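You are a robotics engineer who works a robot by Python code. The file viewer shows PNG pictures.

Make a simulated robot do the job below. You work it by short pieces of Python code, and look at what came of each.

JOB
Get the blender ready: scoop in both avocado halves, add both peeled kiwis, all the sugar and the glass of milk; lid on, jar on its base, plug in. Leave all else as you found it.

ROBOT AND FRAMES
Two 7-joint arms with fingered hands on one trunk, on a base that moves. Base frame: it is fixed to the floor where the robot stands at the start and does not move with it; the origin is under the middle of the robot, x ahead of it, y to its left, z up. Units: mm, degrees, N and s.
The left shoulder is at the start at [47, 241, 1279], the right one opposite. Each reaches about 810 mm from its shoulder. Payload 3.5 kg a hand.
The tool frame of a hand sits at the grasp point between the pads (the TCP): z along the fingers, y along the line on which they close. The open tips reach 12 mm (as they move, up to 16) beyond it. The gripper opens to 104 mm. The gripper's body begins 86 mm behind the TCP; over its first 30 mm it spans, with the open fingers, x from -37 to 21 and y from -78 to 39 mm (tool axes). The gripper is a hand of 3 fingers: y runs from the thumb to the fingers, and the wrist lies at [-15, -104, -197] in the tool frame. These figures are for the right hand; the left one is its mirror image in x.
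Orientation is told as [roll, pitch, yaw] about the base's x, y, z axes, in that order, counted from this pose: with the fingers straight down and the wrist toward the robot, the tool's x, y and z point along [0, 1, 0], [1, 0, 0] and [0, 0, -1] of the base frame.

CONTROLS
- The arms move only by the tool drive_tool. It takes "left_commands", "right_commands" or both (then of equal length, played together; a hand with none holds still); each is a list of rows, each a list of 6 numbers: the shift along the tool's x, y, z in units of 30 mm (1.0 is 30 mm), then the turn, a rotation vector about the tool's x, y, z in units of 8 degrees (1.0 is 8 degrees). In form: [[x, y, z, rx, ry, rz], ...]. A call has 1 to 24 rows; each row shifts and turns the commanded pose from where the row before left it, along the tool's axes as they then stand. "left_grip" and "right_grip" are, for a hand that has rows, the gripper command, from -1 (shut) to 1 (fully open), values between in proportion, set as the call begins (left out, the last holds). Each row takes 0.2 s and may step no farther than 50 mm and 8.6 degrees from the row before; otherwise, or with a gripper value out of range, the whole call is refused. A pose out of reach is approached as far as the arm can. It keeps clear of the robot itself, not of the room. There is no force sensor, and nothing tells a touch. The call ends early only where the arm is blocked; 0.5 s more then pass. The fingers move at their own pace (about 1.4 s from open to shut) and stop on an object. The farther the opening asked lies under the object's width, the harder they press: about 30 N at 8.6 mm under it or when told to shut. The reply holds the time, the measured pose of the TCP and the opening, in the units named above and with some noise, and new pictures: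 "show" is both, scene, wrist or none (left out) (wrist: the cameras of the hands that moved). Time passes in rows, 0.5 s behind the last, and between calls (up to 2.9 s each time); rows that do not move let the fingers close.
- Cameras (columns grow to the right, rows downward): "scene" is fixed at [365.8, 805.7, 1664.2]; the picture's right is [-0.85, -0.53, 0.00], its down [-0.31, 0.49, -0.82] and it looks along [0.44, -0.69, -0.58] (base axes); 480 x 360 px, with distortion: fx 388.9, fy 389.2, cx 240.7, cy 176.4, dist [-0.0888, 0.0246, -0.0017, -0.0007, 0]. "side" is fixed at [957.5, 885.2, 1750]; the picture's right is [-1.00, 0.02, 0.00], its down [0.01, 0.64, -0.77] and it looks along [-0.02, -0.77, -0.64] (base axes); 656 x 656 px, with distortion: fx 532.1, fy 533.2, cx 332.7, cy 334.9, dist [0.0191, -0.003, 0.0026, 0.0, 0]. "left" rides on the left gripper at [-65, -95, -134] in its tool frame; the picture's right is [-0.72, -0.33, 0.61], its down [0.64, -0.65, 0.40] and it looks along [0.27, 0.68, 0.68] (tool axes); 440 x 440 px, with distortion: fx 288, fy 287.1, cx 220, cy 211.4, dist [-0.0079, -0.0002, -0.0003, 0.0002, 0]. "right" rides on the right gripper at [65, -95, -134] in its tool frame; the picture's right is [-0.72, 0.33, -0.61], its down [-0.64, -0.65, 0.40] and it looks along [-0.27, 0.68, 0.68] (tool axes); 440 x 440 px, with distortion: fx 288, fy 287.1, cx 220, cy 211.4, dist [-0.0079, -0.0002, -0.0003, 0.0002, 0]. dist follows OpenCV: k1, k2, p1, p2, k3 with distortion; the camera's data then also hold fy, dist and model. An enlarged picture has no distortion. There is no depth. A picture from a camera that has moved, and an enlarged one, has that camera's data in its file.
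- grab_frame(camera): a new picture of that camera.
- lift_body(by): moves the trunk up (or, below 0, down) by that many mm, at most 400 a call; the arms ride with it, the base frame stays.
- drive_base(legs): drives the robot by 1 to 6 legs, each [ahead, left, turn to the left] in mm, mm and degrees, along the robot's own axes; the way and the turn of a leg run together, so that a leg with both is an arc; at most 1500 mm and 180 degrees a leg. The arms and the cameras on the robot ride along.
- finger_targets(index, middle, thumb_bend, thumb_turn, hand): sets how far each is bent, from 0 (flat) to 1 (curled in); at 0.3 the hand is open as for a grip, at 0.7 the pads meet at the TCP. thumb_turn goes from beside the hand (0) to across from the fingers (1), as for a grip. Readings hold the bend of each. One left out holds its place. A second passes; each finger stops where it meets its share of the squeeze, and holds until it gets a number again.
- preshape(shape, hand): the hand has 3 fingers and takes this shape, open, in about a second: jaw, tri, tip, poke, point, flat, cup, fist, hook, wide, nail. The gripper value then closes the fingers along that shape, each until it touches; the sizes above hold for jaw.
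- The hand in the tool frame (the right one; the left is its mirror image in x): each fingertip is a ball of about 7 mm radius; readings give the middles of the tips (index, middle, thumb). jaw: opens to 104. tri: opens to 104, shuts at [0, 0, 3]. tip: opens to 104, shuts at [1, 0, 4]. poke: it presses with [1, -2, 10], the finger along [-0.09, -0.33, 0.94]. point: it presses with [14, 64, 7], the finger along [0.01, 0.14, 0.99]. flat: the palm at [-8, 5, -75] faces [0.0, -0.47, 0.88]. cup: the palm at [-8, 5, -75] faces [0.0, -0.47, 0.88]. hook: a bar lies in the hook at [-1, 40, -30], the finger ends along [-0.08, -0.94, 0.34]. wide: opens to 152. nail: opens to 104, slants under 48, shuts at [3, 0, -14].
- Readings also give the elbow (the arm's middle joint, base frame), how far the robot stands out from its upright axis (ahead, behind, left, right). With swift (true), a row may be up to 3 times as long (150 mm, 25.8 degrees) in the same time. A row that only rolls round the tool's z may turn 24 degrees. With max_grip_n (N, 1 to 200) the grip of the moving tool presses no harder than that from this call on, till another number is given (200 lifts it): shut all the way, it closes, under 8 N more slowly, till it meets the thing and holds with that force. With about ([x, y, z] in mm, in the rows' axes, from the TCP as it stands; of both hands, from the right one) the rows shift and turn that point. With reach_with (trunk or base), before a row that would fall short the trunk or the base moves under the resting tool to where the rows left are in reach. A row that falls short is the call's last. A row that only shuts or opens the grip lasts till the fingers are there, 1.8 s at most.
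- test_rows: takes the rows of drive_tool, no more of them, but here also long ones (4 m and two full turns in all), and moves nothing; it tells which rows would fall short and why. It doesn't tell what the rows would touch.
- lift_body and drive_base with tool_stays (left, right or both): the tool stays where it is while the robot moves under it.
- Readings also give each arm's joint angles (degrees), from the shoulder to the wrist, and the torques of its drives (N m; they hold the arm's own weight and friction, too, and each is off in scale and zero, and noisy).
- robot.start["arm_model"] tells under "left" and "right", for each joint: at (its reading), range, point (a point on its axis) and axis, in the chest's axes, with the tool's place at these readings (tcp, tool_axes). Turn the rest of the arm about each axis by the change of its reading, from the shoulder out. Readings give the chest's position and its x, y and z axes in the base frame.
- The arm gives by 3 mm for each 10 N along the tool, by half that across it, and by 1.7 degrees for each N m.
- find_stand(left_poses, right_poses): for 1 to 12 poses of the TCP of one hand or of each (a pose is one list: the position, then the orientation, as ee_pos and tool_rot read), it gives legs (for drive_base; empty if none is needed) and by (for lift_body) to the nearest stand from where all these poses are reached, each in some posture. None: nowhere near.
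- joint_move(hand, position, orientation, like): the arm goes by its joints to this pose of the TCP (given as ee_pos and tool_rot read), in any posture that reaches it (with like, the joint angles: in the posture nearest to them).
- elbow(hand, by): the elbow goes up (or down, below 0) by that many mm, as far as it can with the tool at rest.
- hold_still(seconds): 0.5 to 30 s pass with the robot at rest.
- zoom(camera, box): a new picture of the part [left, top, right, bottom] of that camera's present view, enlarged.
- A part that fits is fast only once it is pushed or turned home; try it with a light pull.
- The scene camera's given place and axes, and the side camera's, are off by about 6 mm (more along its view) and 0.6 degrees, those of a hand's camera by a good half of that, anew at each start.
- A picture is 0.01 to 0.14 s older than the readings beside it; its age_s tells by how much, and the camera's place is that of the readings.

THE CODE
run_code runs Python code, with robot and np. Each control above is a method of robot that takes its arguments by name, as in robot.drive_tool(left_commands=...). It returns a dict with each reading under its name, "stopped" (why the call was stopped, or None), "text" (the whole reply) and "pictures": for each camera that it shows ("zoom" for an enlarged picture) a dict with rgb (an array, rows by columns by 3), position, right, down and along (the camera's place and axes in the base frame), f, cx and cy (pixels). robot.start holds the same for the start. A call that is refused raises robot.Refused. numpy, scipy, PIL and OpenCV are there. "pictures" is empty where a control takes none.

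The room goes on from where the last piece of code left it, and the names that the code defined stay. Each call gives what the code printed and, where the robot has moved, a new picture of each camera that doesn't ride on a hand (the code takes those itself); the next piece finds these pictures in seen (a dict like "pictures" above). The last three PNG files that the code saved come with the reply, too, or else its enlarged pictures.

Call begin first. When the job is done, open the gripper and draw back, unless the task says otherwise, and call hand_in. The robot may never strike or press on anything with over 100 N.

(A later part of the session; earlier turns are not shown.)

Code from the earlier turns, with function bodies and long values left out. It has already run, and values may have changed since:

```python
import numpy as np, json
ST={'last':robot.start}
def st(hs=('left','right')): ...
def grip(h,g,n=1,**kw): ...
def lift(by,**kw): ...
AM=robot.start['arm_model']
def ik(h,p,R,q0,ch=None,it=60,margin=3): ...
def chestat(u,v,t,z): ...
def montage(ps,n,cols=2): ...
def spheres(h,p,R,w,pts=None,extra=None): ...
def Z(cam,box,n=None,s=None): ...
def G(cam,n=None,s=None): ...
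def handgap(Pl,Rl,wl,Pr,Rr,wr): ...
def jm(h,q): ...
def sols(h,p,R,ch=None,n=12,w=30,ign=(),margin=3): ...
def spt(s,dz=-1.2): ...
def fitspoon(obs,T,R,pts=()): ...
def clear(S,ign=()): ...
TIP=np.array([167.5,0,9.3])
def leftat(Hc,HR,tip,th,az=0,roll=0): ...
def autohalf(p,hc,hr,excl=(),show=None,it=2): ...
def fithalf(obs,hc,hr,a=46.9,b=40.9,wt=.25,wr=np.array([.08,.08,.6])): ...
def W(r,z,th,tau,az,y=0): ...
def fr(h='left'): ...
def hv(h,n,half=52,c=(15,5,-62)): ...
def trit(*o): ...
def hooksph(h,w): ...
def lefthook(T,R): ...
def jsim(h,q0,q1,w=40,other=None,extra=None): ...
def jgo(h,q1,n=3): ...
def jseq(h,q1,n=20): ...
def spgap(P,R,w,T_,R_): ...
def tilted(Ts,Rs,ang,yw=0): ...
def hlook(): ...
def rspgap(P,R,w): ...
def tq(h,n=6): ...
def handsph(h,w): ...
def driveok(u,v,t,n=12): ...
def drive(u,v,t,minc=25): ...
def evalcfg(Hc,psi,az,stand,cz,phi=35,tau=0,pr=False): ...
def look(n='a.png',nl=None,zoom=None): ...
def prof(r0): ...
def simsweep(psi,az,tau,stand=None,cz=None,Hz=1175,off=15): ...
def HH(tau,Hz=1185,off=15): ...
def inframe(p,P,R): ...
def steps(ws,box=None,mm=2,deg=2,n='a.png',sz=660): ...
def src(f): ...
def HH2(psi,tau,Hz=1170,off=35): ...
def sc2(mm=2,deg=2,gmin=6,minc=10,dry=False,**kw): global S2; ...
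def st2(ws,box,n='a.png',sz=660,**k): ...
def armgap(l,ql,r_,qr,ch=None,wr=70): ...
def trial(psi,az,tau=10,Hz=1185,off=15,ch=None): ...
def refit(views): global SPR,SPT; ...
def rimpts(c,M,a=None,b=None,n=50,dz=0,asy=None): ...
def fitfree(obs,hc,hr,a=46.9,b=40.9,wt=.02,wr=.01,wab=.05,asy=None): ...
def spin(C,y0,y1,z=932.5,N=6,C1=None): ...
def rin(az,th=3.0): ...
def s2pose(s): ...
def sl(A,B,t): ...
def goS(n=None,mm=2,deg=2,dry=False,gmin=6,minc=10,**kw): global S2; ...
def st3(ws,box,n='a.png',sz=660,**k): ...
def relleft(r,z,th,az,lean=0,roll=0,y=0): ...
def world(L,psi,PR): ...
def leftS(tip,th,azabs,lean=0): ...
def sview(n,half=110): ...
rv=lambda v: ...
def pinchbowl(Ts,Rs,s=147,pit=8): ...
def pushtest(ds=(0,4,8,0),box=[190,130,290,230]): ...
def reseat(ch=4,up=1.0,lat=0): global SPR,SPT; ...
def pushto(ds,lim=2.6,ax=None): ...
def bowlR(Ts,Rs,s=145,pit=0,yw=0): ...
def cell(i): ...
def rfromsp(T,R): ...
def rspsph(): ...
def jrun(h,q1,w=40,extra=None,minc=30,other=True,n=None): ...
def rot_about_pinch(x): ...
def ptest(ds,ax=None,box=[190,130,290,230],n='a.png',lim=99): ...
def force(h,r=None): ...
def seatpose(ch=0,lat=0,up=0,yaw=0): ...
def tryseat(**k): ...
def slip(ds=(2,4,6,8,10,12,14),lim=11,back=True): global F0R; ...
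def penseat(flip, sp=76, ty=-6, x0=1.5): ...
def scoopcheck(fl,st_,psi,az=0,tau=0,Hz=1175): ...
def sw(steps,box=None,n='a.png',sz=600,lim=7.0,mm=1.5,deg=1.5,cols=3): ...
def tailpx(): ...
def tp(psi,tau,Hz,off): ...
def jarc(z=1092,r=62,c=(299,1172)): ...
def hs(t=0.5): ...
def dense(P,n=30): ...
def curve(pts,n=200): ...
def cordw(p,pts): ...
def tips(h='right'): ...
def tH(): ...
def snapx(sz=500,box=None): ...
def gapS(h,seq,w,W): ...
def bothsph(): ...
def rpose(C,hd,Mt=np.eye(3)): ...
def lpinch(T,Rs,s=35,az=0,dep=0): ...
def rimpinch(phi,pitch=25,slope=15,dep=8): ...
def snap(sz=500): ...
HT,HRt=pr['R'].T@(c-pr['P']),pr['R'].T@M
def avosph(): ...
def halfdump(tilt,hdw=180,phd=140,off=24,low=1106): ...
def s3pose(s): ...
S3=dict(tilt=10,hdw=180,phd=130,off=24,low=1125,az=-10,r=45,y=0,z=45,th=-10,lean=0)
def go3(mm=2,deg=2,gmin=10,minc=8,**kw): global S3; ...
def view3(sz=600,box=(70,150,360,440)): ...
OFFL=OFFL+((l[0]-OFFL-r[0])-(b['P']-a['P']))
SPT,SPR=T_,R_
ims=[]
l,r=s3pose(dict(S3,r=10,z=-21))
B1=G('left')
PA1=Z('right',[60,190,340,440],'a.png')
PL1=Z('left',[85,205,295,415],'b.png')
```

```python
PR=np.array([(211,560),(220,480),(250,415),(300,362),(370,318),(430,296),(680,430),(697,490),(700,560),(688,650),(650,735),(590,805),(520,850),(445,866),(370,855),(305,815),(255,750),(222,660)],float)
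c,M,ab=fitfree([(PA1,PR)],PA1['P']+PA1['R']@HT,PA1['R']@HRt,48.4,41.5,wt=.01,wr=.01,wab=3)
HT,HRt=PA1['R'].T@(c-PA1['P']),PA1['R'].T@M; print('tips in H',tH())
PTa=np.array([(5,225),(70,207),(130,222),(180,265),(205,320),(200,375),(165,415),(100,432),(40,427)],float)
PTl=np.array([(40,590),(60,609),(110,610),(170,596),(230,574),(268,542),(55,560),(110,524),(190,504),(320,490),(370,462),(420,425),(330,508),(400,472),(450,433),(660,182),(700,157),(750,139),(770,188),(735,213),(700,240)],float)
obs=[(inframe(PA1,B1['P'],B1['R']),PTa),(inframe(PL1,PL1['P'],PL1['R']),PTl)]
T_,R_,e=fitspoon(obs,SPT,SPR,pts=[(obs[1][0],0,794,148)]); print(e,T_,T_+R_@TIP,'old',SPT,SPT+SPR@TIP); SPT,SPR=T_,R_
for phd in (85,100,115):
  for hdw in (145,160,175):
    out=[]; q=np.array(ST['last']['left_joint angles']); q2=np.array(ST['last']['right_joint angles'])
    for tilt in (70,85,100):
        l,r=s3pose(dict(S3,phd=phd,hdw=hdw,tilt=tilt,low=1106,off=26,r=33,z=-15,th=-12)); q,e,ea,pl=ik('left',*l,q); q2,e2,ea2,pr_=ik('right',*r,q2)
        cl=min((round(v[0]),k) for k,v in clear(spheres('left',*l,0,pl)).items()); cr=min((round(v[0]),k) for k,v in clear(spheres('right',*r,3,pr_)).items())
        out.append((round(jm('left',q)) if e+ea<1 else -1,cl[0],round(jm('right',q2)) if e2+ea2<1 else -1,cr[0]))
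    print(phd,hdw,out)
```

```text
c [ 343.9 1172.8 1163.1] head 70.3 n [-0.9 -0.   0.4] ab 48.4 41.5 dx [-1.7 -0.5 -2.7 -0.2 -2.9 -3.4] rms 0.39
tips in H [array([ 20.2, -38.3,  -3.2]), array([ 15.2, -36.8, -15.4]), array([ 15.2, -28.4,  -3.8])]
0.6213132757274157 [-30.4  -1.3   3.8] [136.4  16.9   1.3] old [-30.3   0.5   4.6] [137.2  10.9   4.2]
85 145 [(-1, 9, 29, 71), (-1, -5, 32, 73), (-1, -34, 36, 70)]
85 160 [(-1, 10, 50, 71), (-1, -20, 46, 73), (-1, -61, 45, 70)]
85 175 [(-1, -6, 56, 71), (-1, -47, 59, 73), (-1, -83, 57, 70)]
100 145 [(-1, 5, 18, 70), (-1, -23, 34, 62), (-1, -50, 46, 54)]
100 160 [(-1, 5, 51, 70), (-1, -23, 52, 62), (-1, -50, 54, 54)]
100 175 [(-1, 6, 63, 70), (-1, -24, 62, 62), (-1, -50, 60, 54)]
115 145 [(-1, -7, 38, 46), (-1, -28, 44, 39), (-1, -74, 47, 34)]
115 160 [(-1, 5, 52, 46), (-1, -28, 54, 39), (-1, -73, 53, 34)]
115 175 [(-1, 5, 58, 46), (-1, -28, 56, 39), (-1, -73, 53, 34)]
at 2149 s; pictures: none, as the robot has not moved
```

```python
for phd,hdw in ((110,170),(110,185),(120,175)):
  for az in (-35,-55,-70):
    for th in (10,25,38):
      out=[]; q=np.array(ST['last']['left_joint angles']); q2=np.array(ST['last']['right_joint angles'])
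      for tilt,r_,y_ in ((76,22,12),(76,-10,0),(80,-35,0)):
        l,r=s3pose(dict(S3,phd=phd,hdw=hdw,tilt=tilt,low=1106,off=26,az=az,r=r_,y=y_,z=-14,th=th)); q,e,ea,pl=ik('left',*l,q); q2,e2,ea2,pr_=ik('right',*r,q2)
        cl=min((round(v[0]),k) for k,v in clear(spheres('left',*l,0,pl)).items())
        SW_=np.array([np.r_[l[0]+l[1]@(SPT+SPR@spt(s)),r0] for s,r0 in ((40,9),(60,7),(80,6),(100,5),(125,14),(140,17),(155,12))])
        out.append((round(jm('left',q)) if e+ea<1 else -1,cl[0],round(handgap(*l,0,*r,3)[0]),round(gapS('right',[r],3,SW_))))
      print(phd,hdw,az,th,out,round(jm('right',q2)))
```

```text
110 170 -35 10 [(26, 24, 95, 4), (23, 22, 77, 1), (-1, 17, 62, 15)] 59
110 170 -35 25 [(39, 36, 95, 4), (34, 25, 80, -3), (27, 18, 69, 11)] 59
110 170 -35 38 [(45, 52, 93, 4), (40, 31, 72, -5), (35, 20, 63, 6)] 59
110 170 -55 10 [(40, 38, 90, -4), (36, 24, 73, 2), (30, 21, 66, 22)] 59
110 170 -55 25 [(46, 65, 85, -5), (43, 42, 72, -4), (39, 29, 64, 15)] 59
110 170 -55 38 [(50, 88, 83, -5), (46, 61, 62, -8), (44, 39, 54, 8)] 59
110 170 -70 10 [(44, 62, 84, -12), (42, 40, 70, 2), (39, 31, 69, 25)] 59
110 170 -70 25 [(46, 93, 75, -13), (45, 65, 65, -4), (44, 46, 60, 18)] 59
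110 170 -70 38 [(48, 118, 70, -13), (48, 88, 52, -9), (46, 64, 48, 10)] 59
110 185 -35 10 [(27, 45, 96, 4), (20, 41, 78, 1), (-1, 9, 63, 15)] 57
110 185 -35 25 [(38, 54, 95, 4), (31, 47, 80, -3), (24, 36, 70, 11)] 57
110 185 -35 38 [(44, 65, 94, 4), (38, 49, 72, -5), (33, 38, 64, 6)] 57
110 185 -55 10 [(42, 53, 90, -4), (36, 44, 73, 2), (31, 43, 66, 22)] 57
110 185 -55 25 [(47, 76, 85, -5), (42, 57, 72, -4), (39, 48, 65, 16)] 57
110 185 -55 38 [(50, 96, 83, -5), (46, 72, 62, -7), (43, 55, 54, 9)] 57
110 185 -70 10 [(48, 73, 84, -11), (44, 54, 70, 2), (42, 48, 69, 26)] 57
110 185 -70 25 [(50, 100, 75, -13), (48, 76, 65, -4), (46, 60, 60, 18)] 57
110 185 -70 38 [(47, 123, 70, -13), (49, 95, 52, -9), (48, 75, 48, 10)] 57
120 175 -35 10 [(35, 33, 95, 4), (30, 29, 77, 1), (22, 24, 62, 15)] 55
120 175 -35 25 [(44, 53, 95, 4), (39, 36, 80, -3), (34, 29, 69, 11)] 55
120 175 -35 38 [(48, 72, 94, 4), (44, 48, 72, -5), (40, 33, 63, 6)] 55
120 175 -55 10 [(45, 57, 90, -4), (41, 38, 73, 2), (38, 32, 66, 22)] 55
120 175 -55 25 [(50, 85, 85, -5), (47, 60, 72, -4), (44, 43, 64, 15)] 55
120 175 -55 38 [(52, 110, 83, -5), (49, 81, 62, -8), (47, 58, 54, 8)] 55
120 175 -70 10 [(42, 83, 84, -12), (41, 59, 70, 2), (40, 46, 68, 25)] 55
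120 175 -70 25 [(46, 113, 75, -13), (45, 85, 65, -4), (44, 65, 60, 18)] 55
120 175 -70 38 [(51, 139, 70, -13), (50, 108, 52, -9), (50, 84, 48, 10)] 55
at 2149 s; pictures: none, as the robot has not moved
```

```python
go3(mm=3,deg=2,minc=5,phd=115,hdw=180,tilt=72,low=1110,off=26,az=-35,r=36,y=17,z=12,th=0); hs()
l,r=s3pose(S3); a=G('right'); b=G('left'); OFFL=OFFL+((l[0]-OFFL-r[0])-(b['P']-a['P'])); print(OFFL,a['P']-r[0])
ims=[]
for s in (dict(r=34,z=-4),dict(r=30,z=-14,th=2),dict(r=24,z=-18,th=8,tilt=76)):
    go3(mm=2,deg=2,minc=5,**s); v=view3(600); ims+=list(v)
montage(ims[0::2]+ims[1::2],'a.png',3)
```

```text
gap 91.0 ('jhandle', (57, 16, 36)) ('jar', (25, 16, 43)) 0.1 0.1
  dev right [-0.3 -0.5 -3. ] 0.4
[ 0.4 -0.  -2.8] [ 0.7 -0.  -2.6]
gap 103.4 ('jhandle', (41, 9, 36)) ('jar', (25, 9, 43)) 0.1 0.0
  dev right [-0.3 -0.8 -3.1] 0.3
tip [37.4 -5.1 -3.8] [[-6.4, 4.5, 4.3], [9.0, 6.0, 2.9], [0.7, -4.9, 2.9]] [[2.8, 4.9, 3.4], [-10.4, 5.1, 5.0], [-0.9, -5.5, 3.4]]
gap 95.0 ('jhandle', (34, 5, 36)) ('jar', (25, 5, 43)) 0.0 0.0
  dev right [-0.2 -0.8 -3.4] 0.4
tip [ 35.3  -3.3 -14.1] [[-6.4, 4.5, 4.3], [12.9, 5.8, 2.9], [-1.1, -5.0, 2.9]] [[2.8, 4.9, 3.4], [-10.4, 5.1, 5.0], [-0.9, -5.5, 3.4]]
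gap 92.6 ('jhandle', (34, 3, 36)) ('jar', (25, 0, 43)) 0.0 0.0
tip [ 30.    1.2 -17.8] [[-5.3, 3.4, 3.6], [9.7, 6.7, 1.5], [-0.6, -5.3, 3.4]] [[2.8, 4.9, 3.4], [-10.4, 5.1, 5.0], [-0.9, -5.5, 3.4]]
at 2159 s; pictures: scene, side, a.png
```

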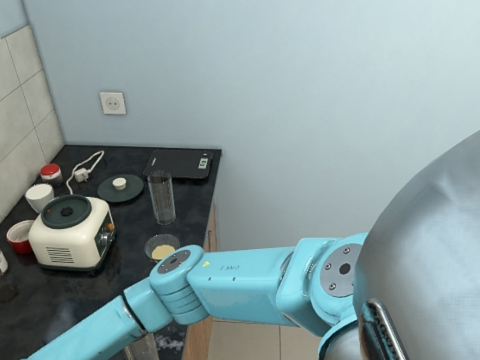

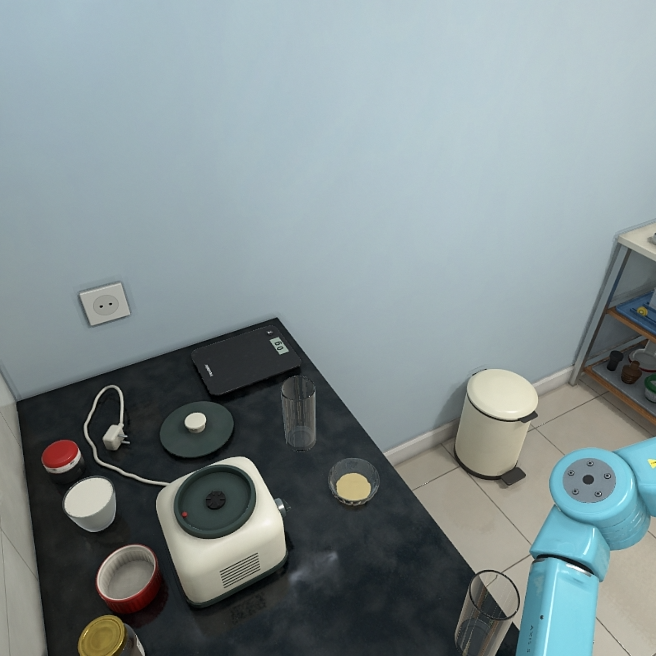

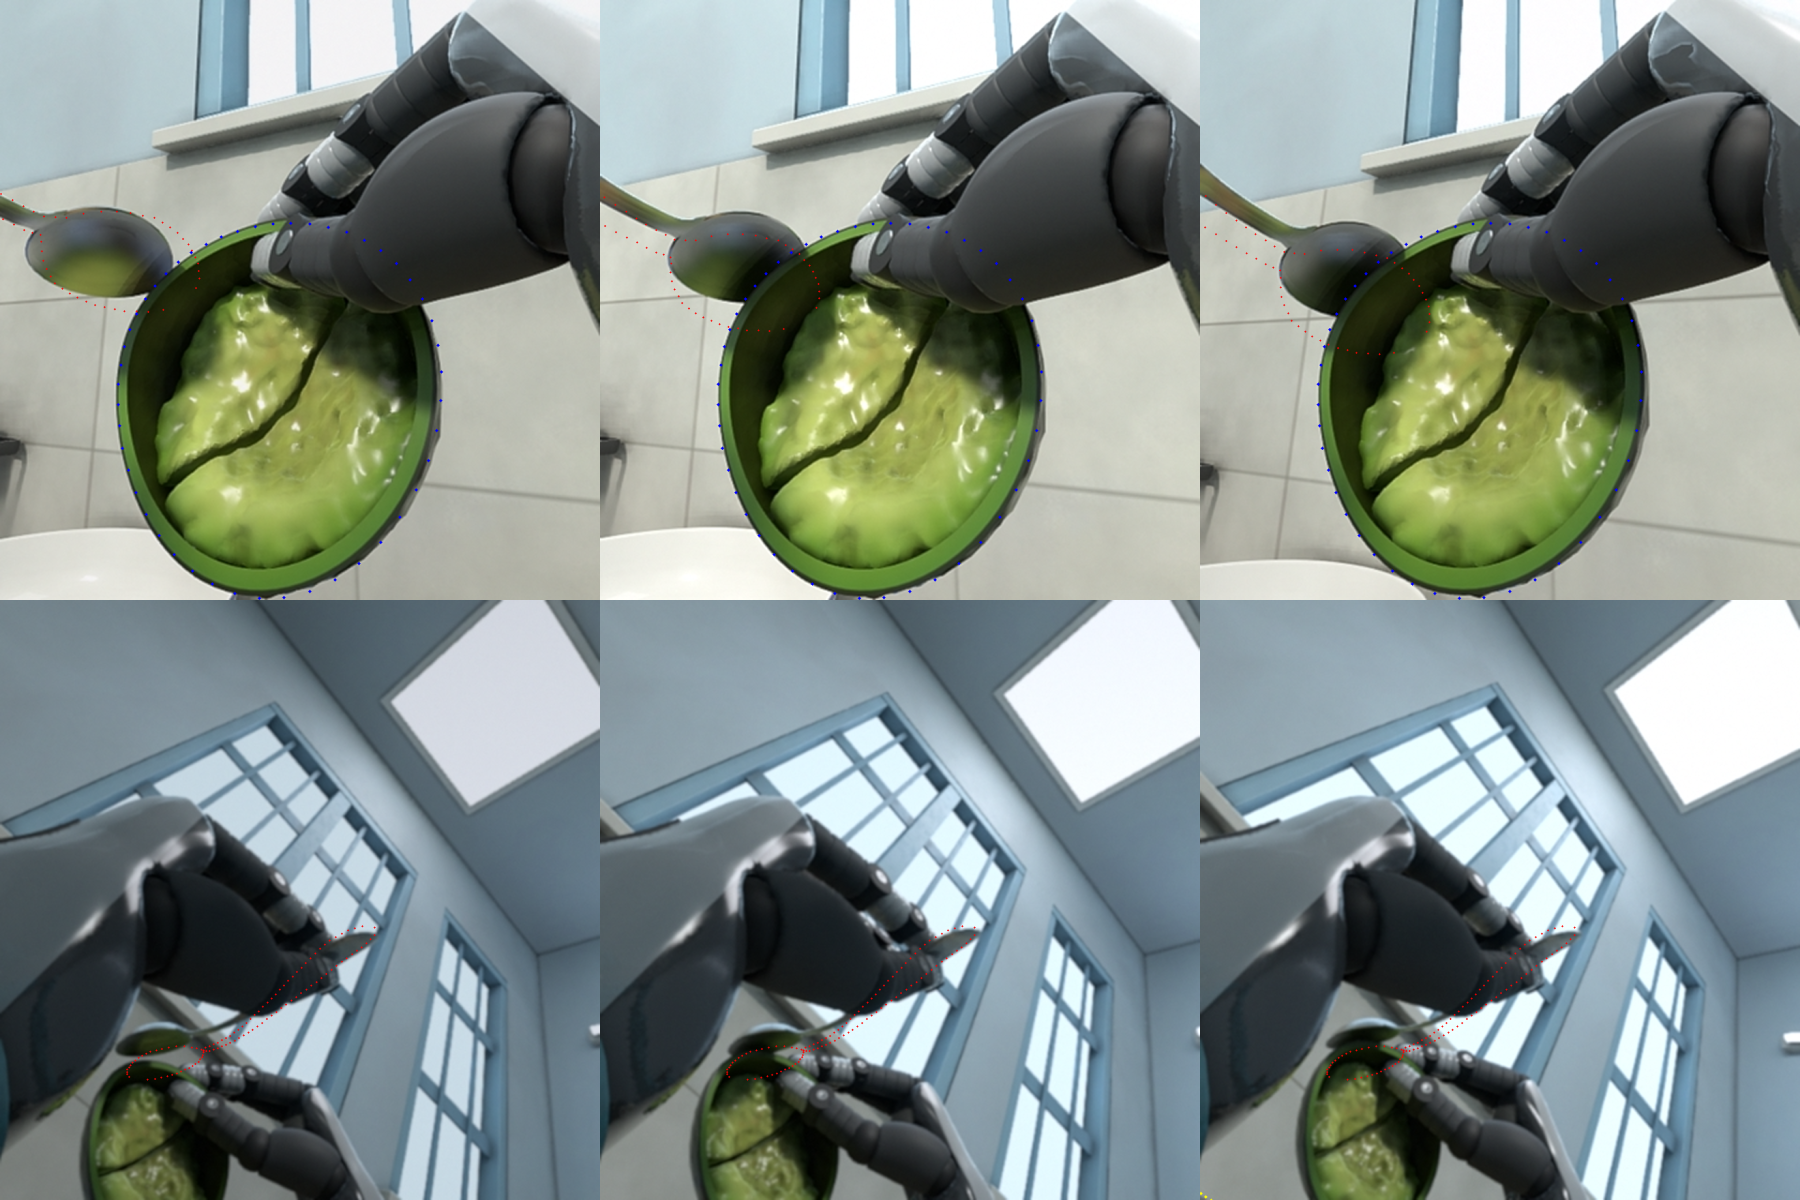

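```python
go3(mm=3,minc=5,r=32,z=-10,th=2); go3(mm=3,minc=5,r=32,z=14,th=2)
grip('left',-1,2,max_grip_n=15); go3(mm=3,minc=5,r=14,z=14); hs(1); fr('left')
B1=G('left'); PA1=Z('right',[20,190,270,440],'a.png'); PL1=Z('left',[75,195,295,415],'b.png')
```

```text
gap 94.3 ('jhandle', (34, 0, 36)) ('jar', (26, 3, 43)) 0.1 0.0
gap 101.6 ('jhandle', (39, 0, 36)) ('jar', (26, 7, 43)) 0.1 0.0
gap 93.8 ('jhandle', (58, 0, 36)) ('jar', (26, 5, 43)) 0.0 0.0
0.0 [[-7.4, 5.5, 5.5], [11.5, 5.3, 2.9], [-0.6, -5.8, 3.3]] [0.69, 0.71, 0.7, 1.0]
at 2166 s; pictures: scene, side, a.png, b.png
```

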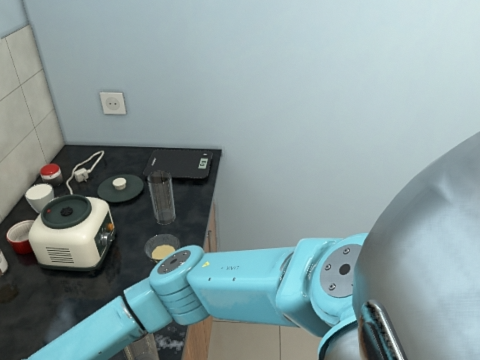

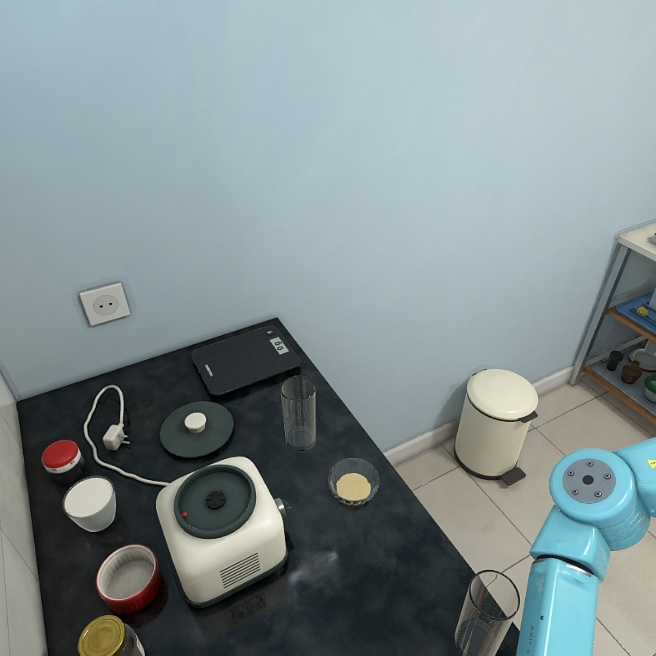

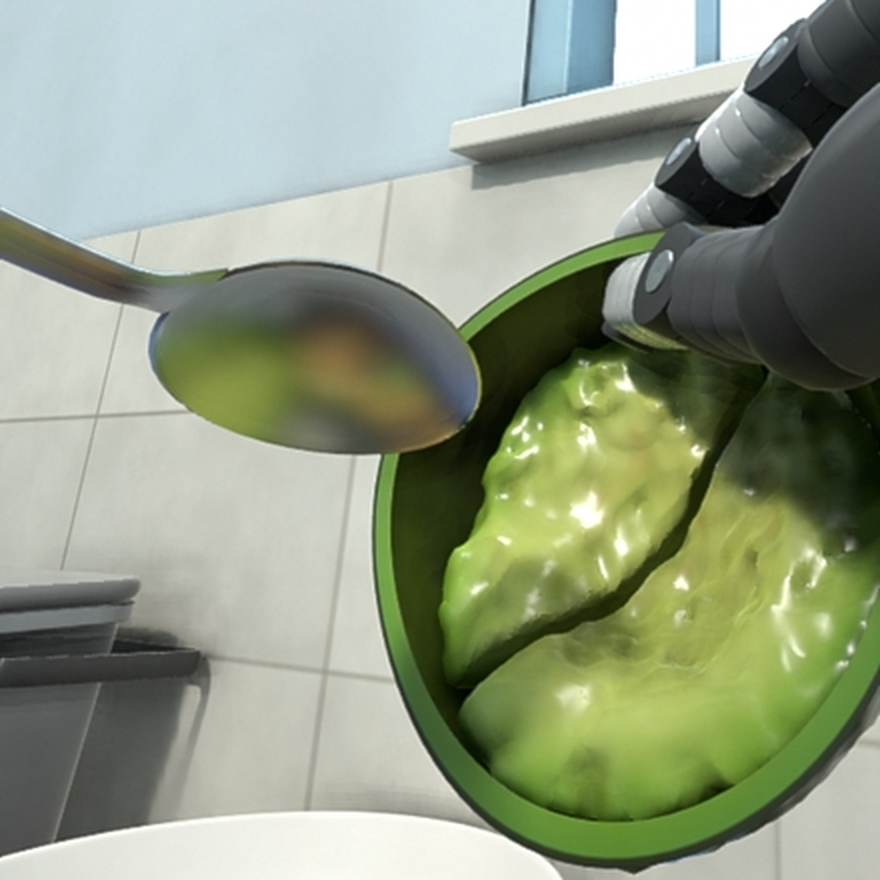

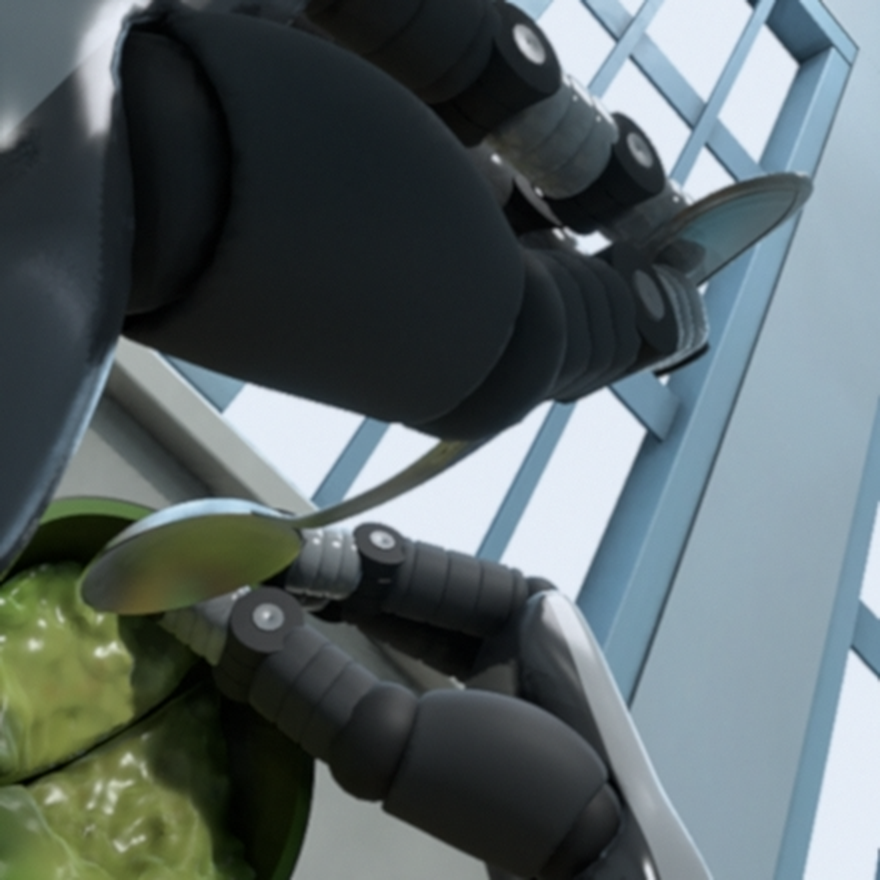

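```python
PTa=np.array([(240,264),(310,260),(380,274),(440,310),(475,355),(480,400),(455,436),(400,452),(330,453),(250,437),(185,405),(152,362),(160,320),(120,303),(60,282),(10,264),(150,273),(90,248),(20,213)],float)
PTl=np.array([(80,590),(95,610),(150,614),(210,599),(265,574),(298,546),(95,560),(150,527),(230,513),(340,503),(390,474),(435,447),(350,518),(410,488),(460,455),(690,208),(730,186),(775,174),(785,217),(750,246),(715,274)],float)
obs=[(inframe(PA1,B1['P'],B1['R']),PTa),(inframe(PL1,PL1['P'],PL1['R']),PTl)]
T_,R_,e=fitspoon(obs,SPT,SPR,pts=[(obs[1][0],0,809,183)]); print(e,T_,T_+R_@TIP,'old',SPT,SPT+SPR@TIP); SPT,SPR=T_,R_
go3(mm=3,minc=5,r=30,y=17,z=8,th=0); hs()
l,r=s3pose(S3); a=G('right'); b=G('left'); OFFL=OFFL+((l[0]-OFFL-r[0])-(b['P']-a['P'])); print(OFFL)
ims=[]
for s in (dict(r=31,z=1),dict(r=31,z=-8),dict(r=27,z=-16,th=2)):
    go3(mm=2,deg=2,minc=5,**s); v=view3(600); ims+=list(v)
montage(ims[0::2]+ims[1::2],'a.png',3)
```

```text
0.5591177493301989 [-30.5  -0.9   6.6] [136.   18.7   0.7] old [-30.4  -1.3   3.8] [136.4  16.9   1.3]
gap 95.4 ('jhandle', (49, 5, 36)) ('jar', (26, 5, 43)) 0.0 0.0
[-1.   0.2 -1. ]
gap 103.4 ('jhandle', (44, 2, 36)) ('jar', (26, 2, 43)) 0.0 0.0
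tip [34.9 -4.2  1.9] [[-6.6, 5.2, 4.4], [11.5, 5.3, 2.9], [-0.6, -5.8, 3.3]] [[2.8, 4.9, 3.4], [-10.4, 5.1, 5.0], [-0.9, -5.5, 3.4]]
gap 101.2 ('jhandle', (36, 4, 36)) ('jar', (26, 4, 43)) 0.0 0.0
tip [34.9 -5.  -7.7] [[-6.6, 5.2, 4.4], [11.5, 5.3, 2.9], [-0.6, -5.8, 3.3]] [[2.8, 4.9, 3.4], [-10.4, 5.1, 5.0], [-0.9, -5.5, 3.4]]
gap 94.5 ('jhandle', (30, 4, 36)) ('jar', (26, 4, 43)) 0.0 0.0
tip [ 33.4  -2.4 -15. ] [[-6.6, 5.2, 4.4], [11.3, 4.2, 2.5], [-1.1, -6.2, 2.8]] [[2.8, 4.9, 3.4], [-10.4, 5.1, 5.0], [-0.9, -5.5, 3.4]]
at 2172 s; pictures: scene, side, a.png
```

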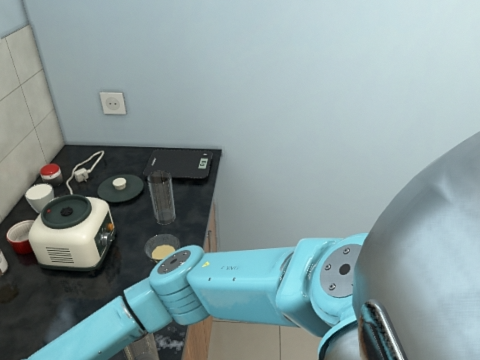

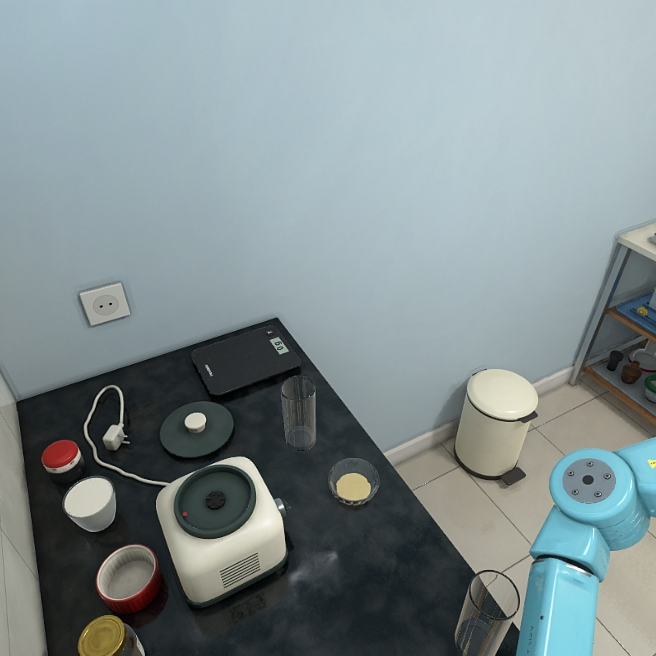

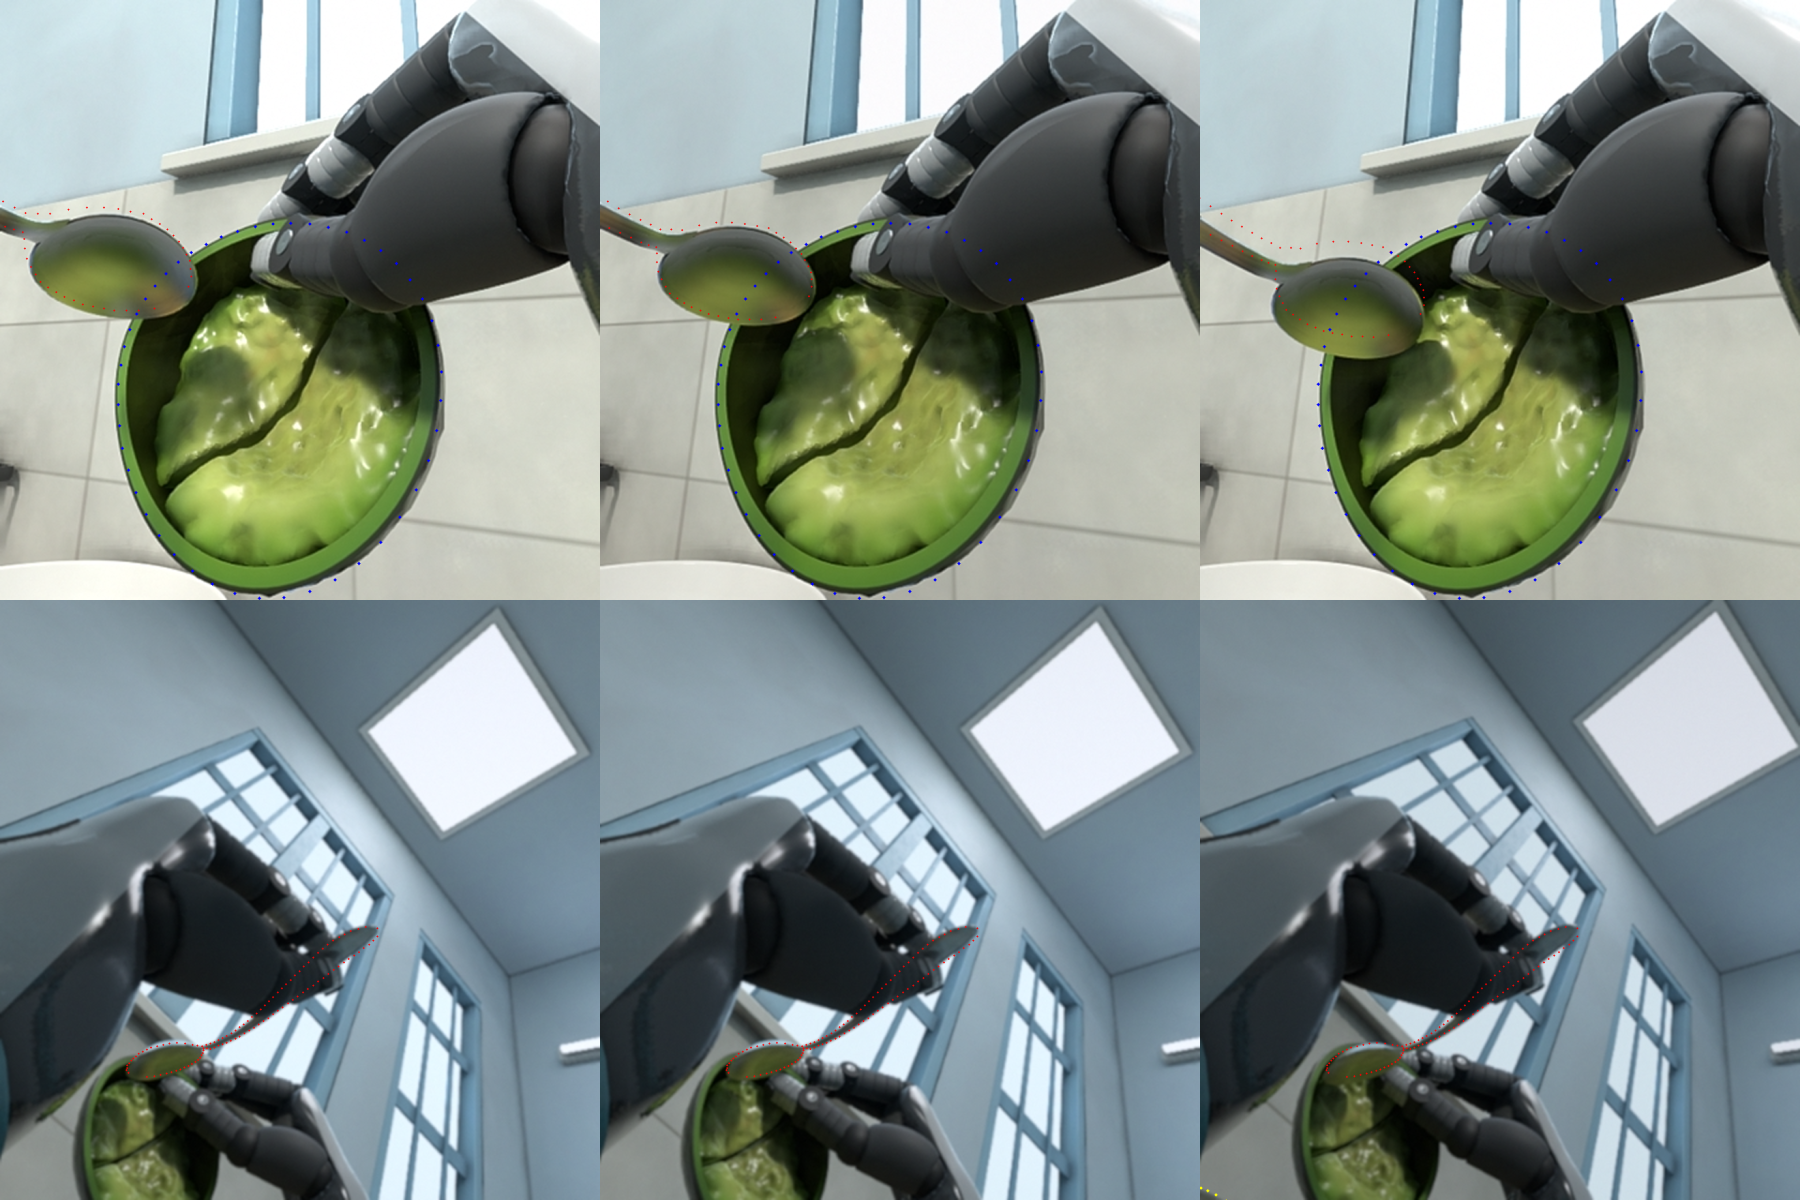

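```python
ims=[]
for s in (dict(r=20,z=-18,th=6,y=14,tilt=79),dict(r=13,z=-19,th=9,y=12,tilt=82),dict(r=6,z=-19,th=12,y=10,tilt=85)):
    go3(mm=2,deg=1.5,minc=5,**s); hs(0.5); v=view3(600); ims+=list(v)
montage(ims[0::2]+ims[1::2],'a.png',3)
```

```text
gap 91.2 ('jhandle', (29, 3, 36)) ('jar', (26, 2, 43)) 0.0 0.0
tip [ 23.9   0.9 -15.9] [[-6.6, 5.2, 4.4], [10.9, 4.7, 2.9], [-0.3, -5.9, 2.6]] [[2.8, 4.9, 3.4], [-10.4, 5.1, 5.0], [-2.2, -6.1, 4.2]]
gap 88.3 ('jhandle', (28, 3, 36)) ('jar', (26, 0, 43)) 0.1 0.1
tip [ 18.3   4.3 -17.2] [[-6.6, 5.2, 4.4], [10.9, 4.7, 2.9], [-0.3, -5.9, 2.6]] [[2.8, 4.9, 3.4], [-10.4, 5.1, 5.0], [-2.2, -6.1, 4.2]]
gap 85.8 ('jhandle', (28, 3, 36)) ('jar', (27, 3, 43)) 0.1 0.0
tip [ 11.5   4.5 -18.5] [[-6.6, 5.2, 4.4], [11.0, 6.5, 2.8], [-0.3, -5.9, 2.6]] [[2.8, 4.9, 3.4], [-10.4, 5.1, 5.0], [-2.2, -6.1, 4.2]]
at 2177 s; pictures: scene, side, a.png
```

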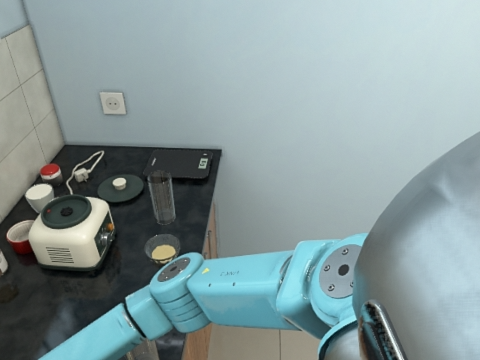

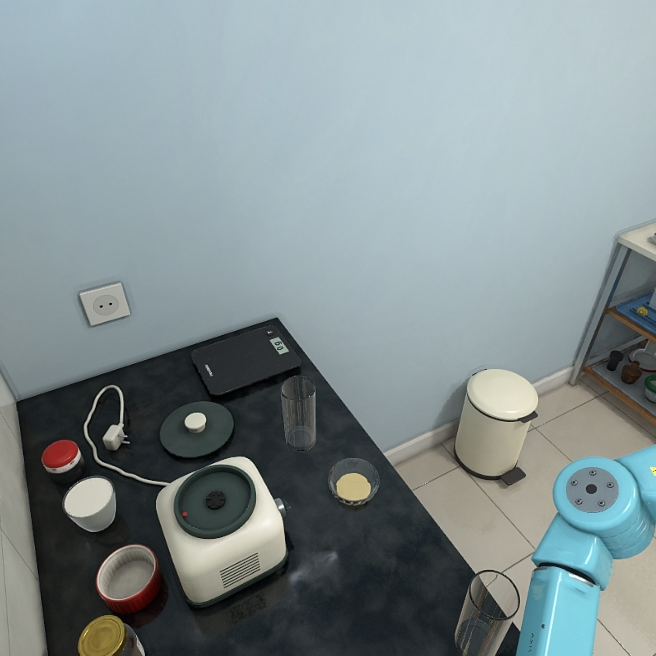

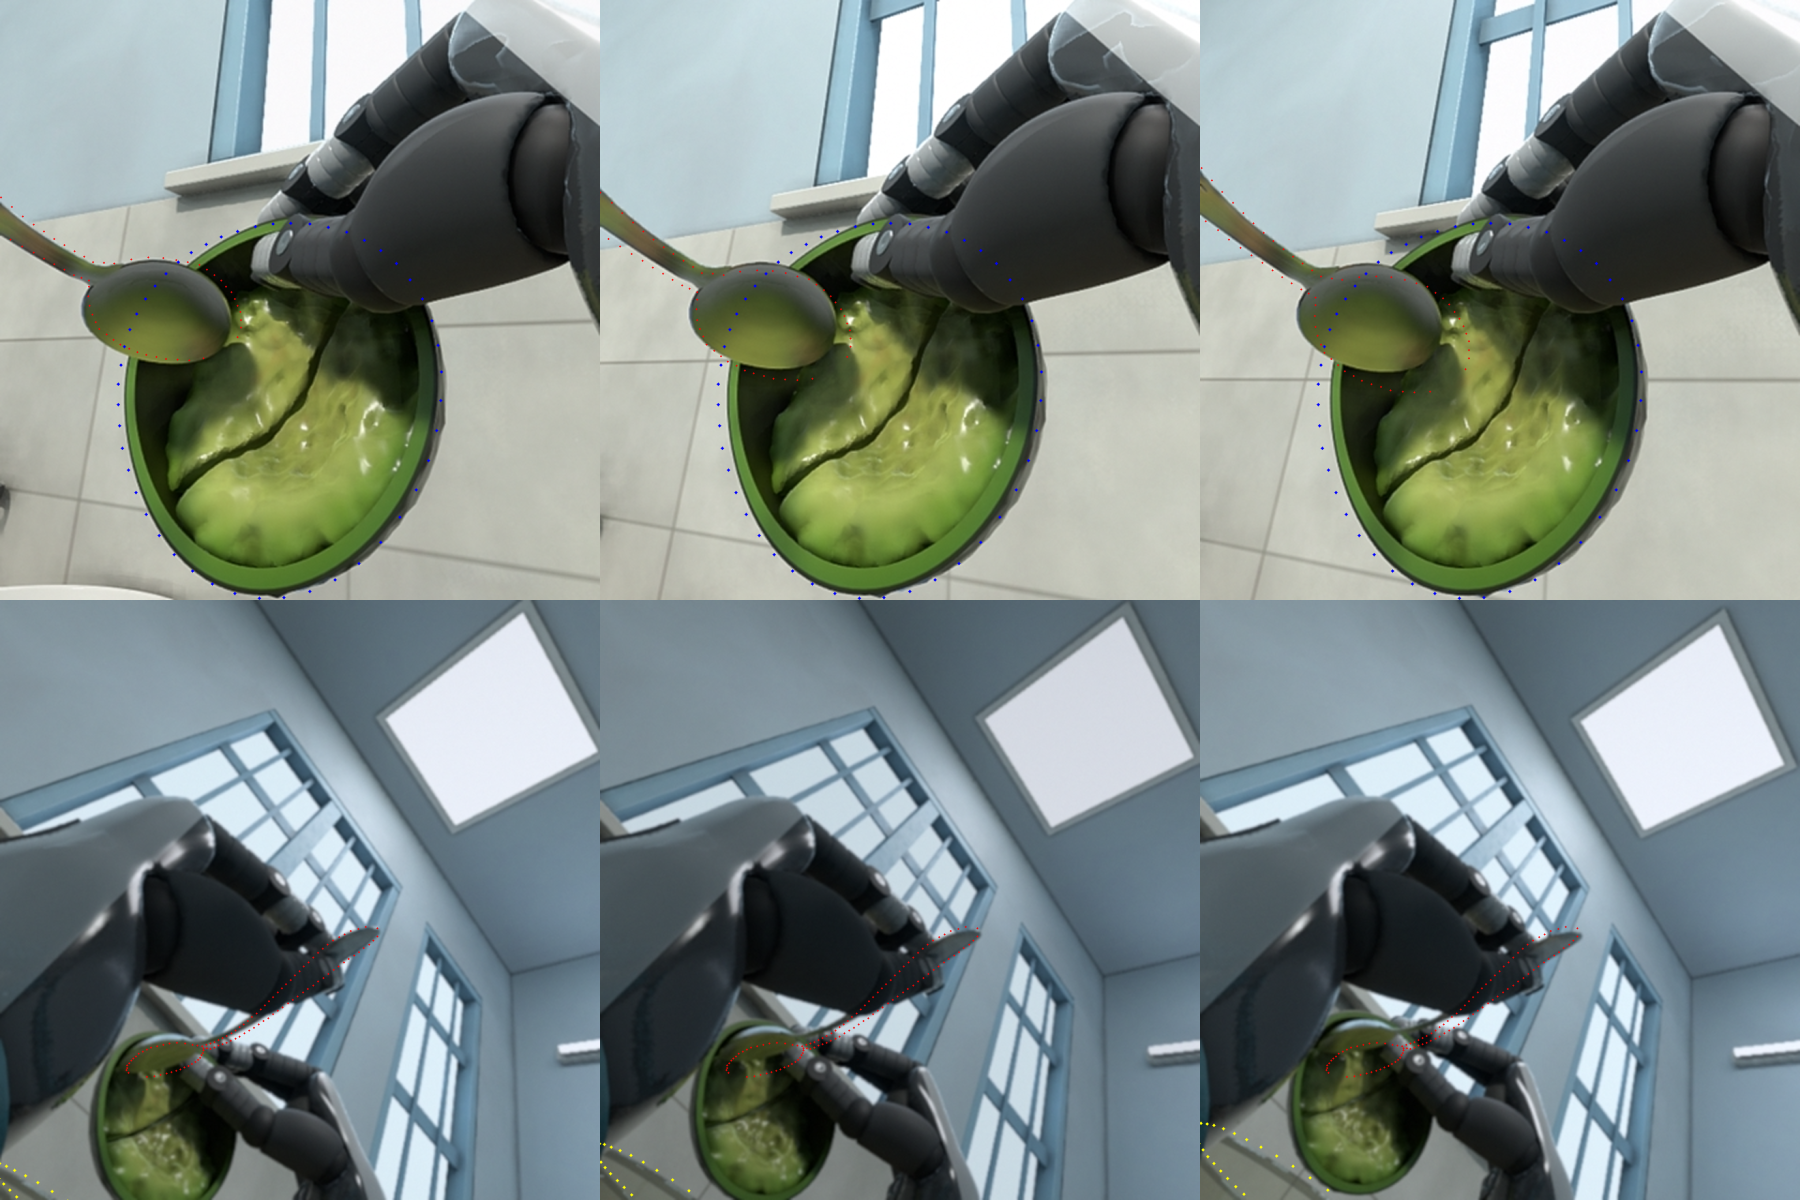

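```python
go3(mm=2,deg=1.5,minc=5,r=20,z=-10,th=10); go3(mm=3,minc=5,r=28,z=10,th=14)
ims=[]
for s in (dict(tilt=95,th=24,off=24),dict(tilt=105,th=34,off=20),dict(tilt=115,th=44,off=16,z=18)):
    go3(mm=2,deg=1.5,minc=5,**s); hs(0.8); v=view3(600); ims+=list(v)
montage(ims[0::2]+ims[1::2],'a.png',3)
```

```text
gap 87.2 ('jhandle', (28, 0, 36)) ('jar', (27, 8, 43)) 0.1 0.0
gap 101.0 ('jhandle', (38, 0, 36)) ('jar', (27, 7, 43)) 0.3 0.0
gap 118.6 ('jhandle', (59, 0, 36)) ('jar', (27, 1, 43)) 0.0 0.1
tip [29.  -7.1 10.3] [[-6.3, 5.9, 4.8], [10.7, 5.3, 2.1], [-0.3, -6.1, 3.2]] [[2.8, 4.9, 3.4], [-10.7, 5.1, 3.9], [-0.3, -6.6, 3.6]]
gap 116.4 ('counter', (62, 6, 38)) ('jar', (28, 2, 43)) 0.0 0.1
tip [28.4 -7.7  9.8] [[-6.3, 5.9, 4.8], [10.7, 5.3, 2.1], [-0.3, -6.1, 3.2]] [[2.8, 4.9, 3.4], [-10.7, 5.1, 3.9], [-0.3, -6.6, 3.6]]
gap 116.9 ('counter', (56, 6, 38)) ('jar', (29, 6, 43)) 0.1 0.1
tip [28.1 -9.2 17.7] [[-5.7, 5.1, 4.7], [11.0, 4.4, 2.9], [0.2, -5.4, 3.4]] [[2.8, 4.9, 3.4], [-11.0, 4.7, 4.7], [-0.3, -6.6, 3.6]]
at 2189 s; pictures: scene, side, a.png
```

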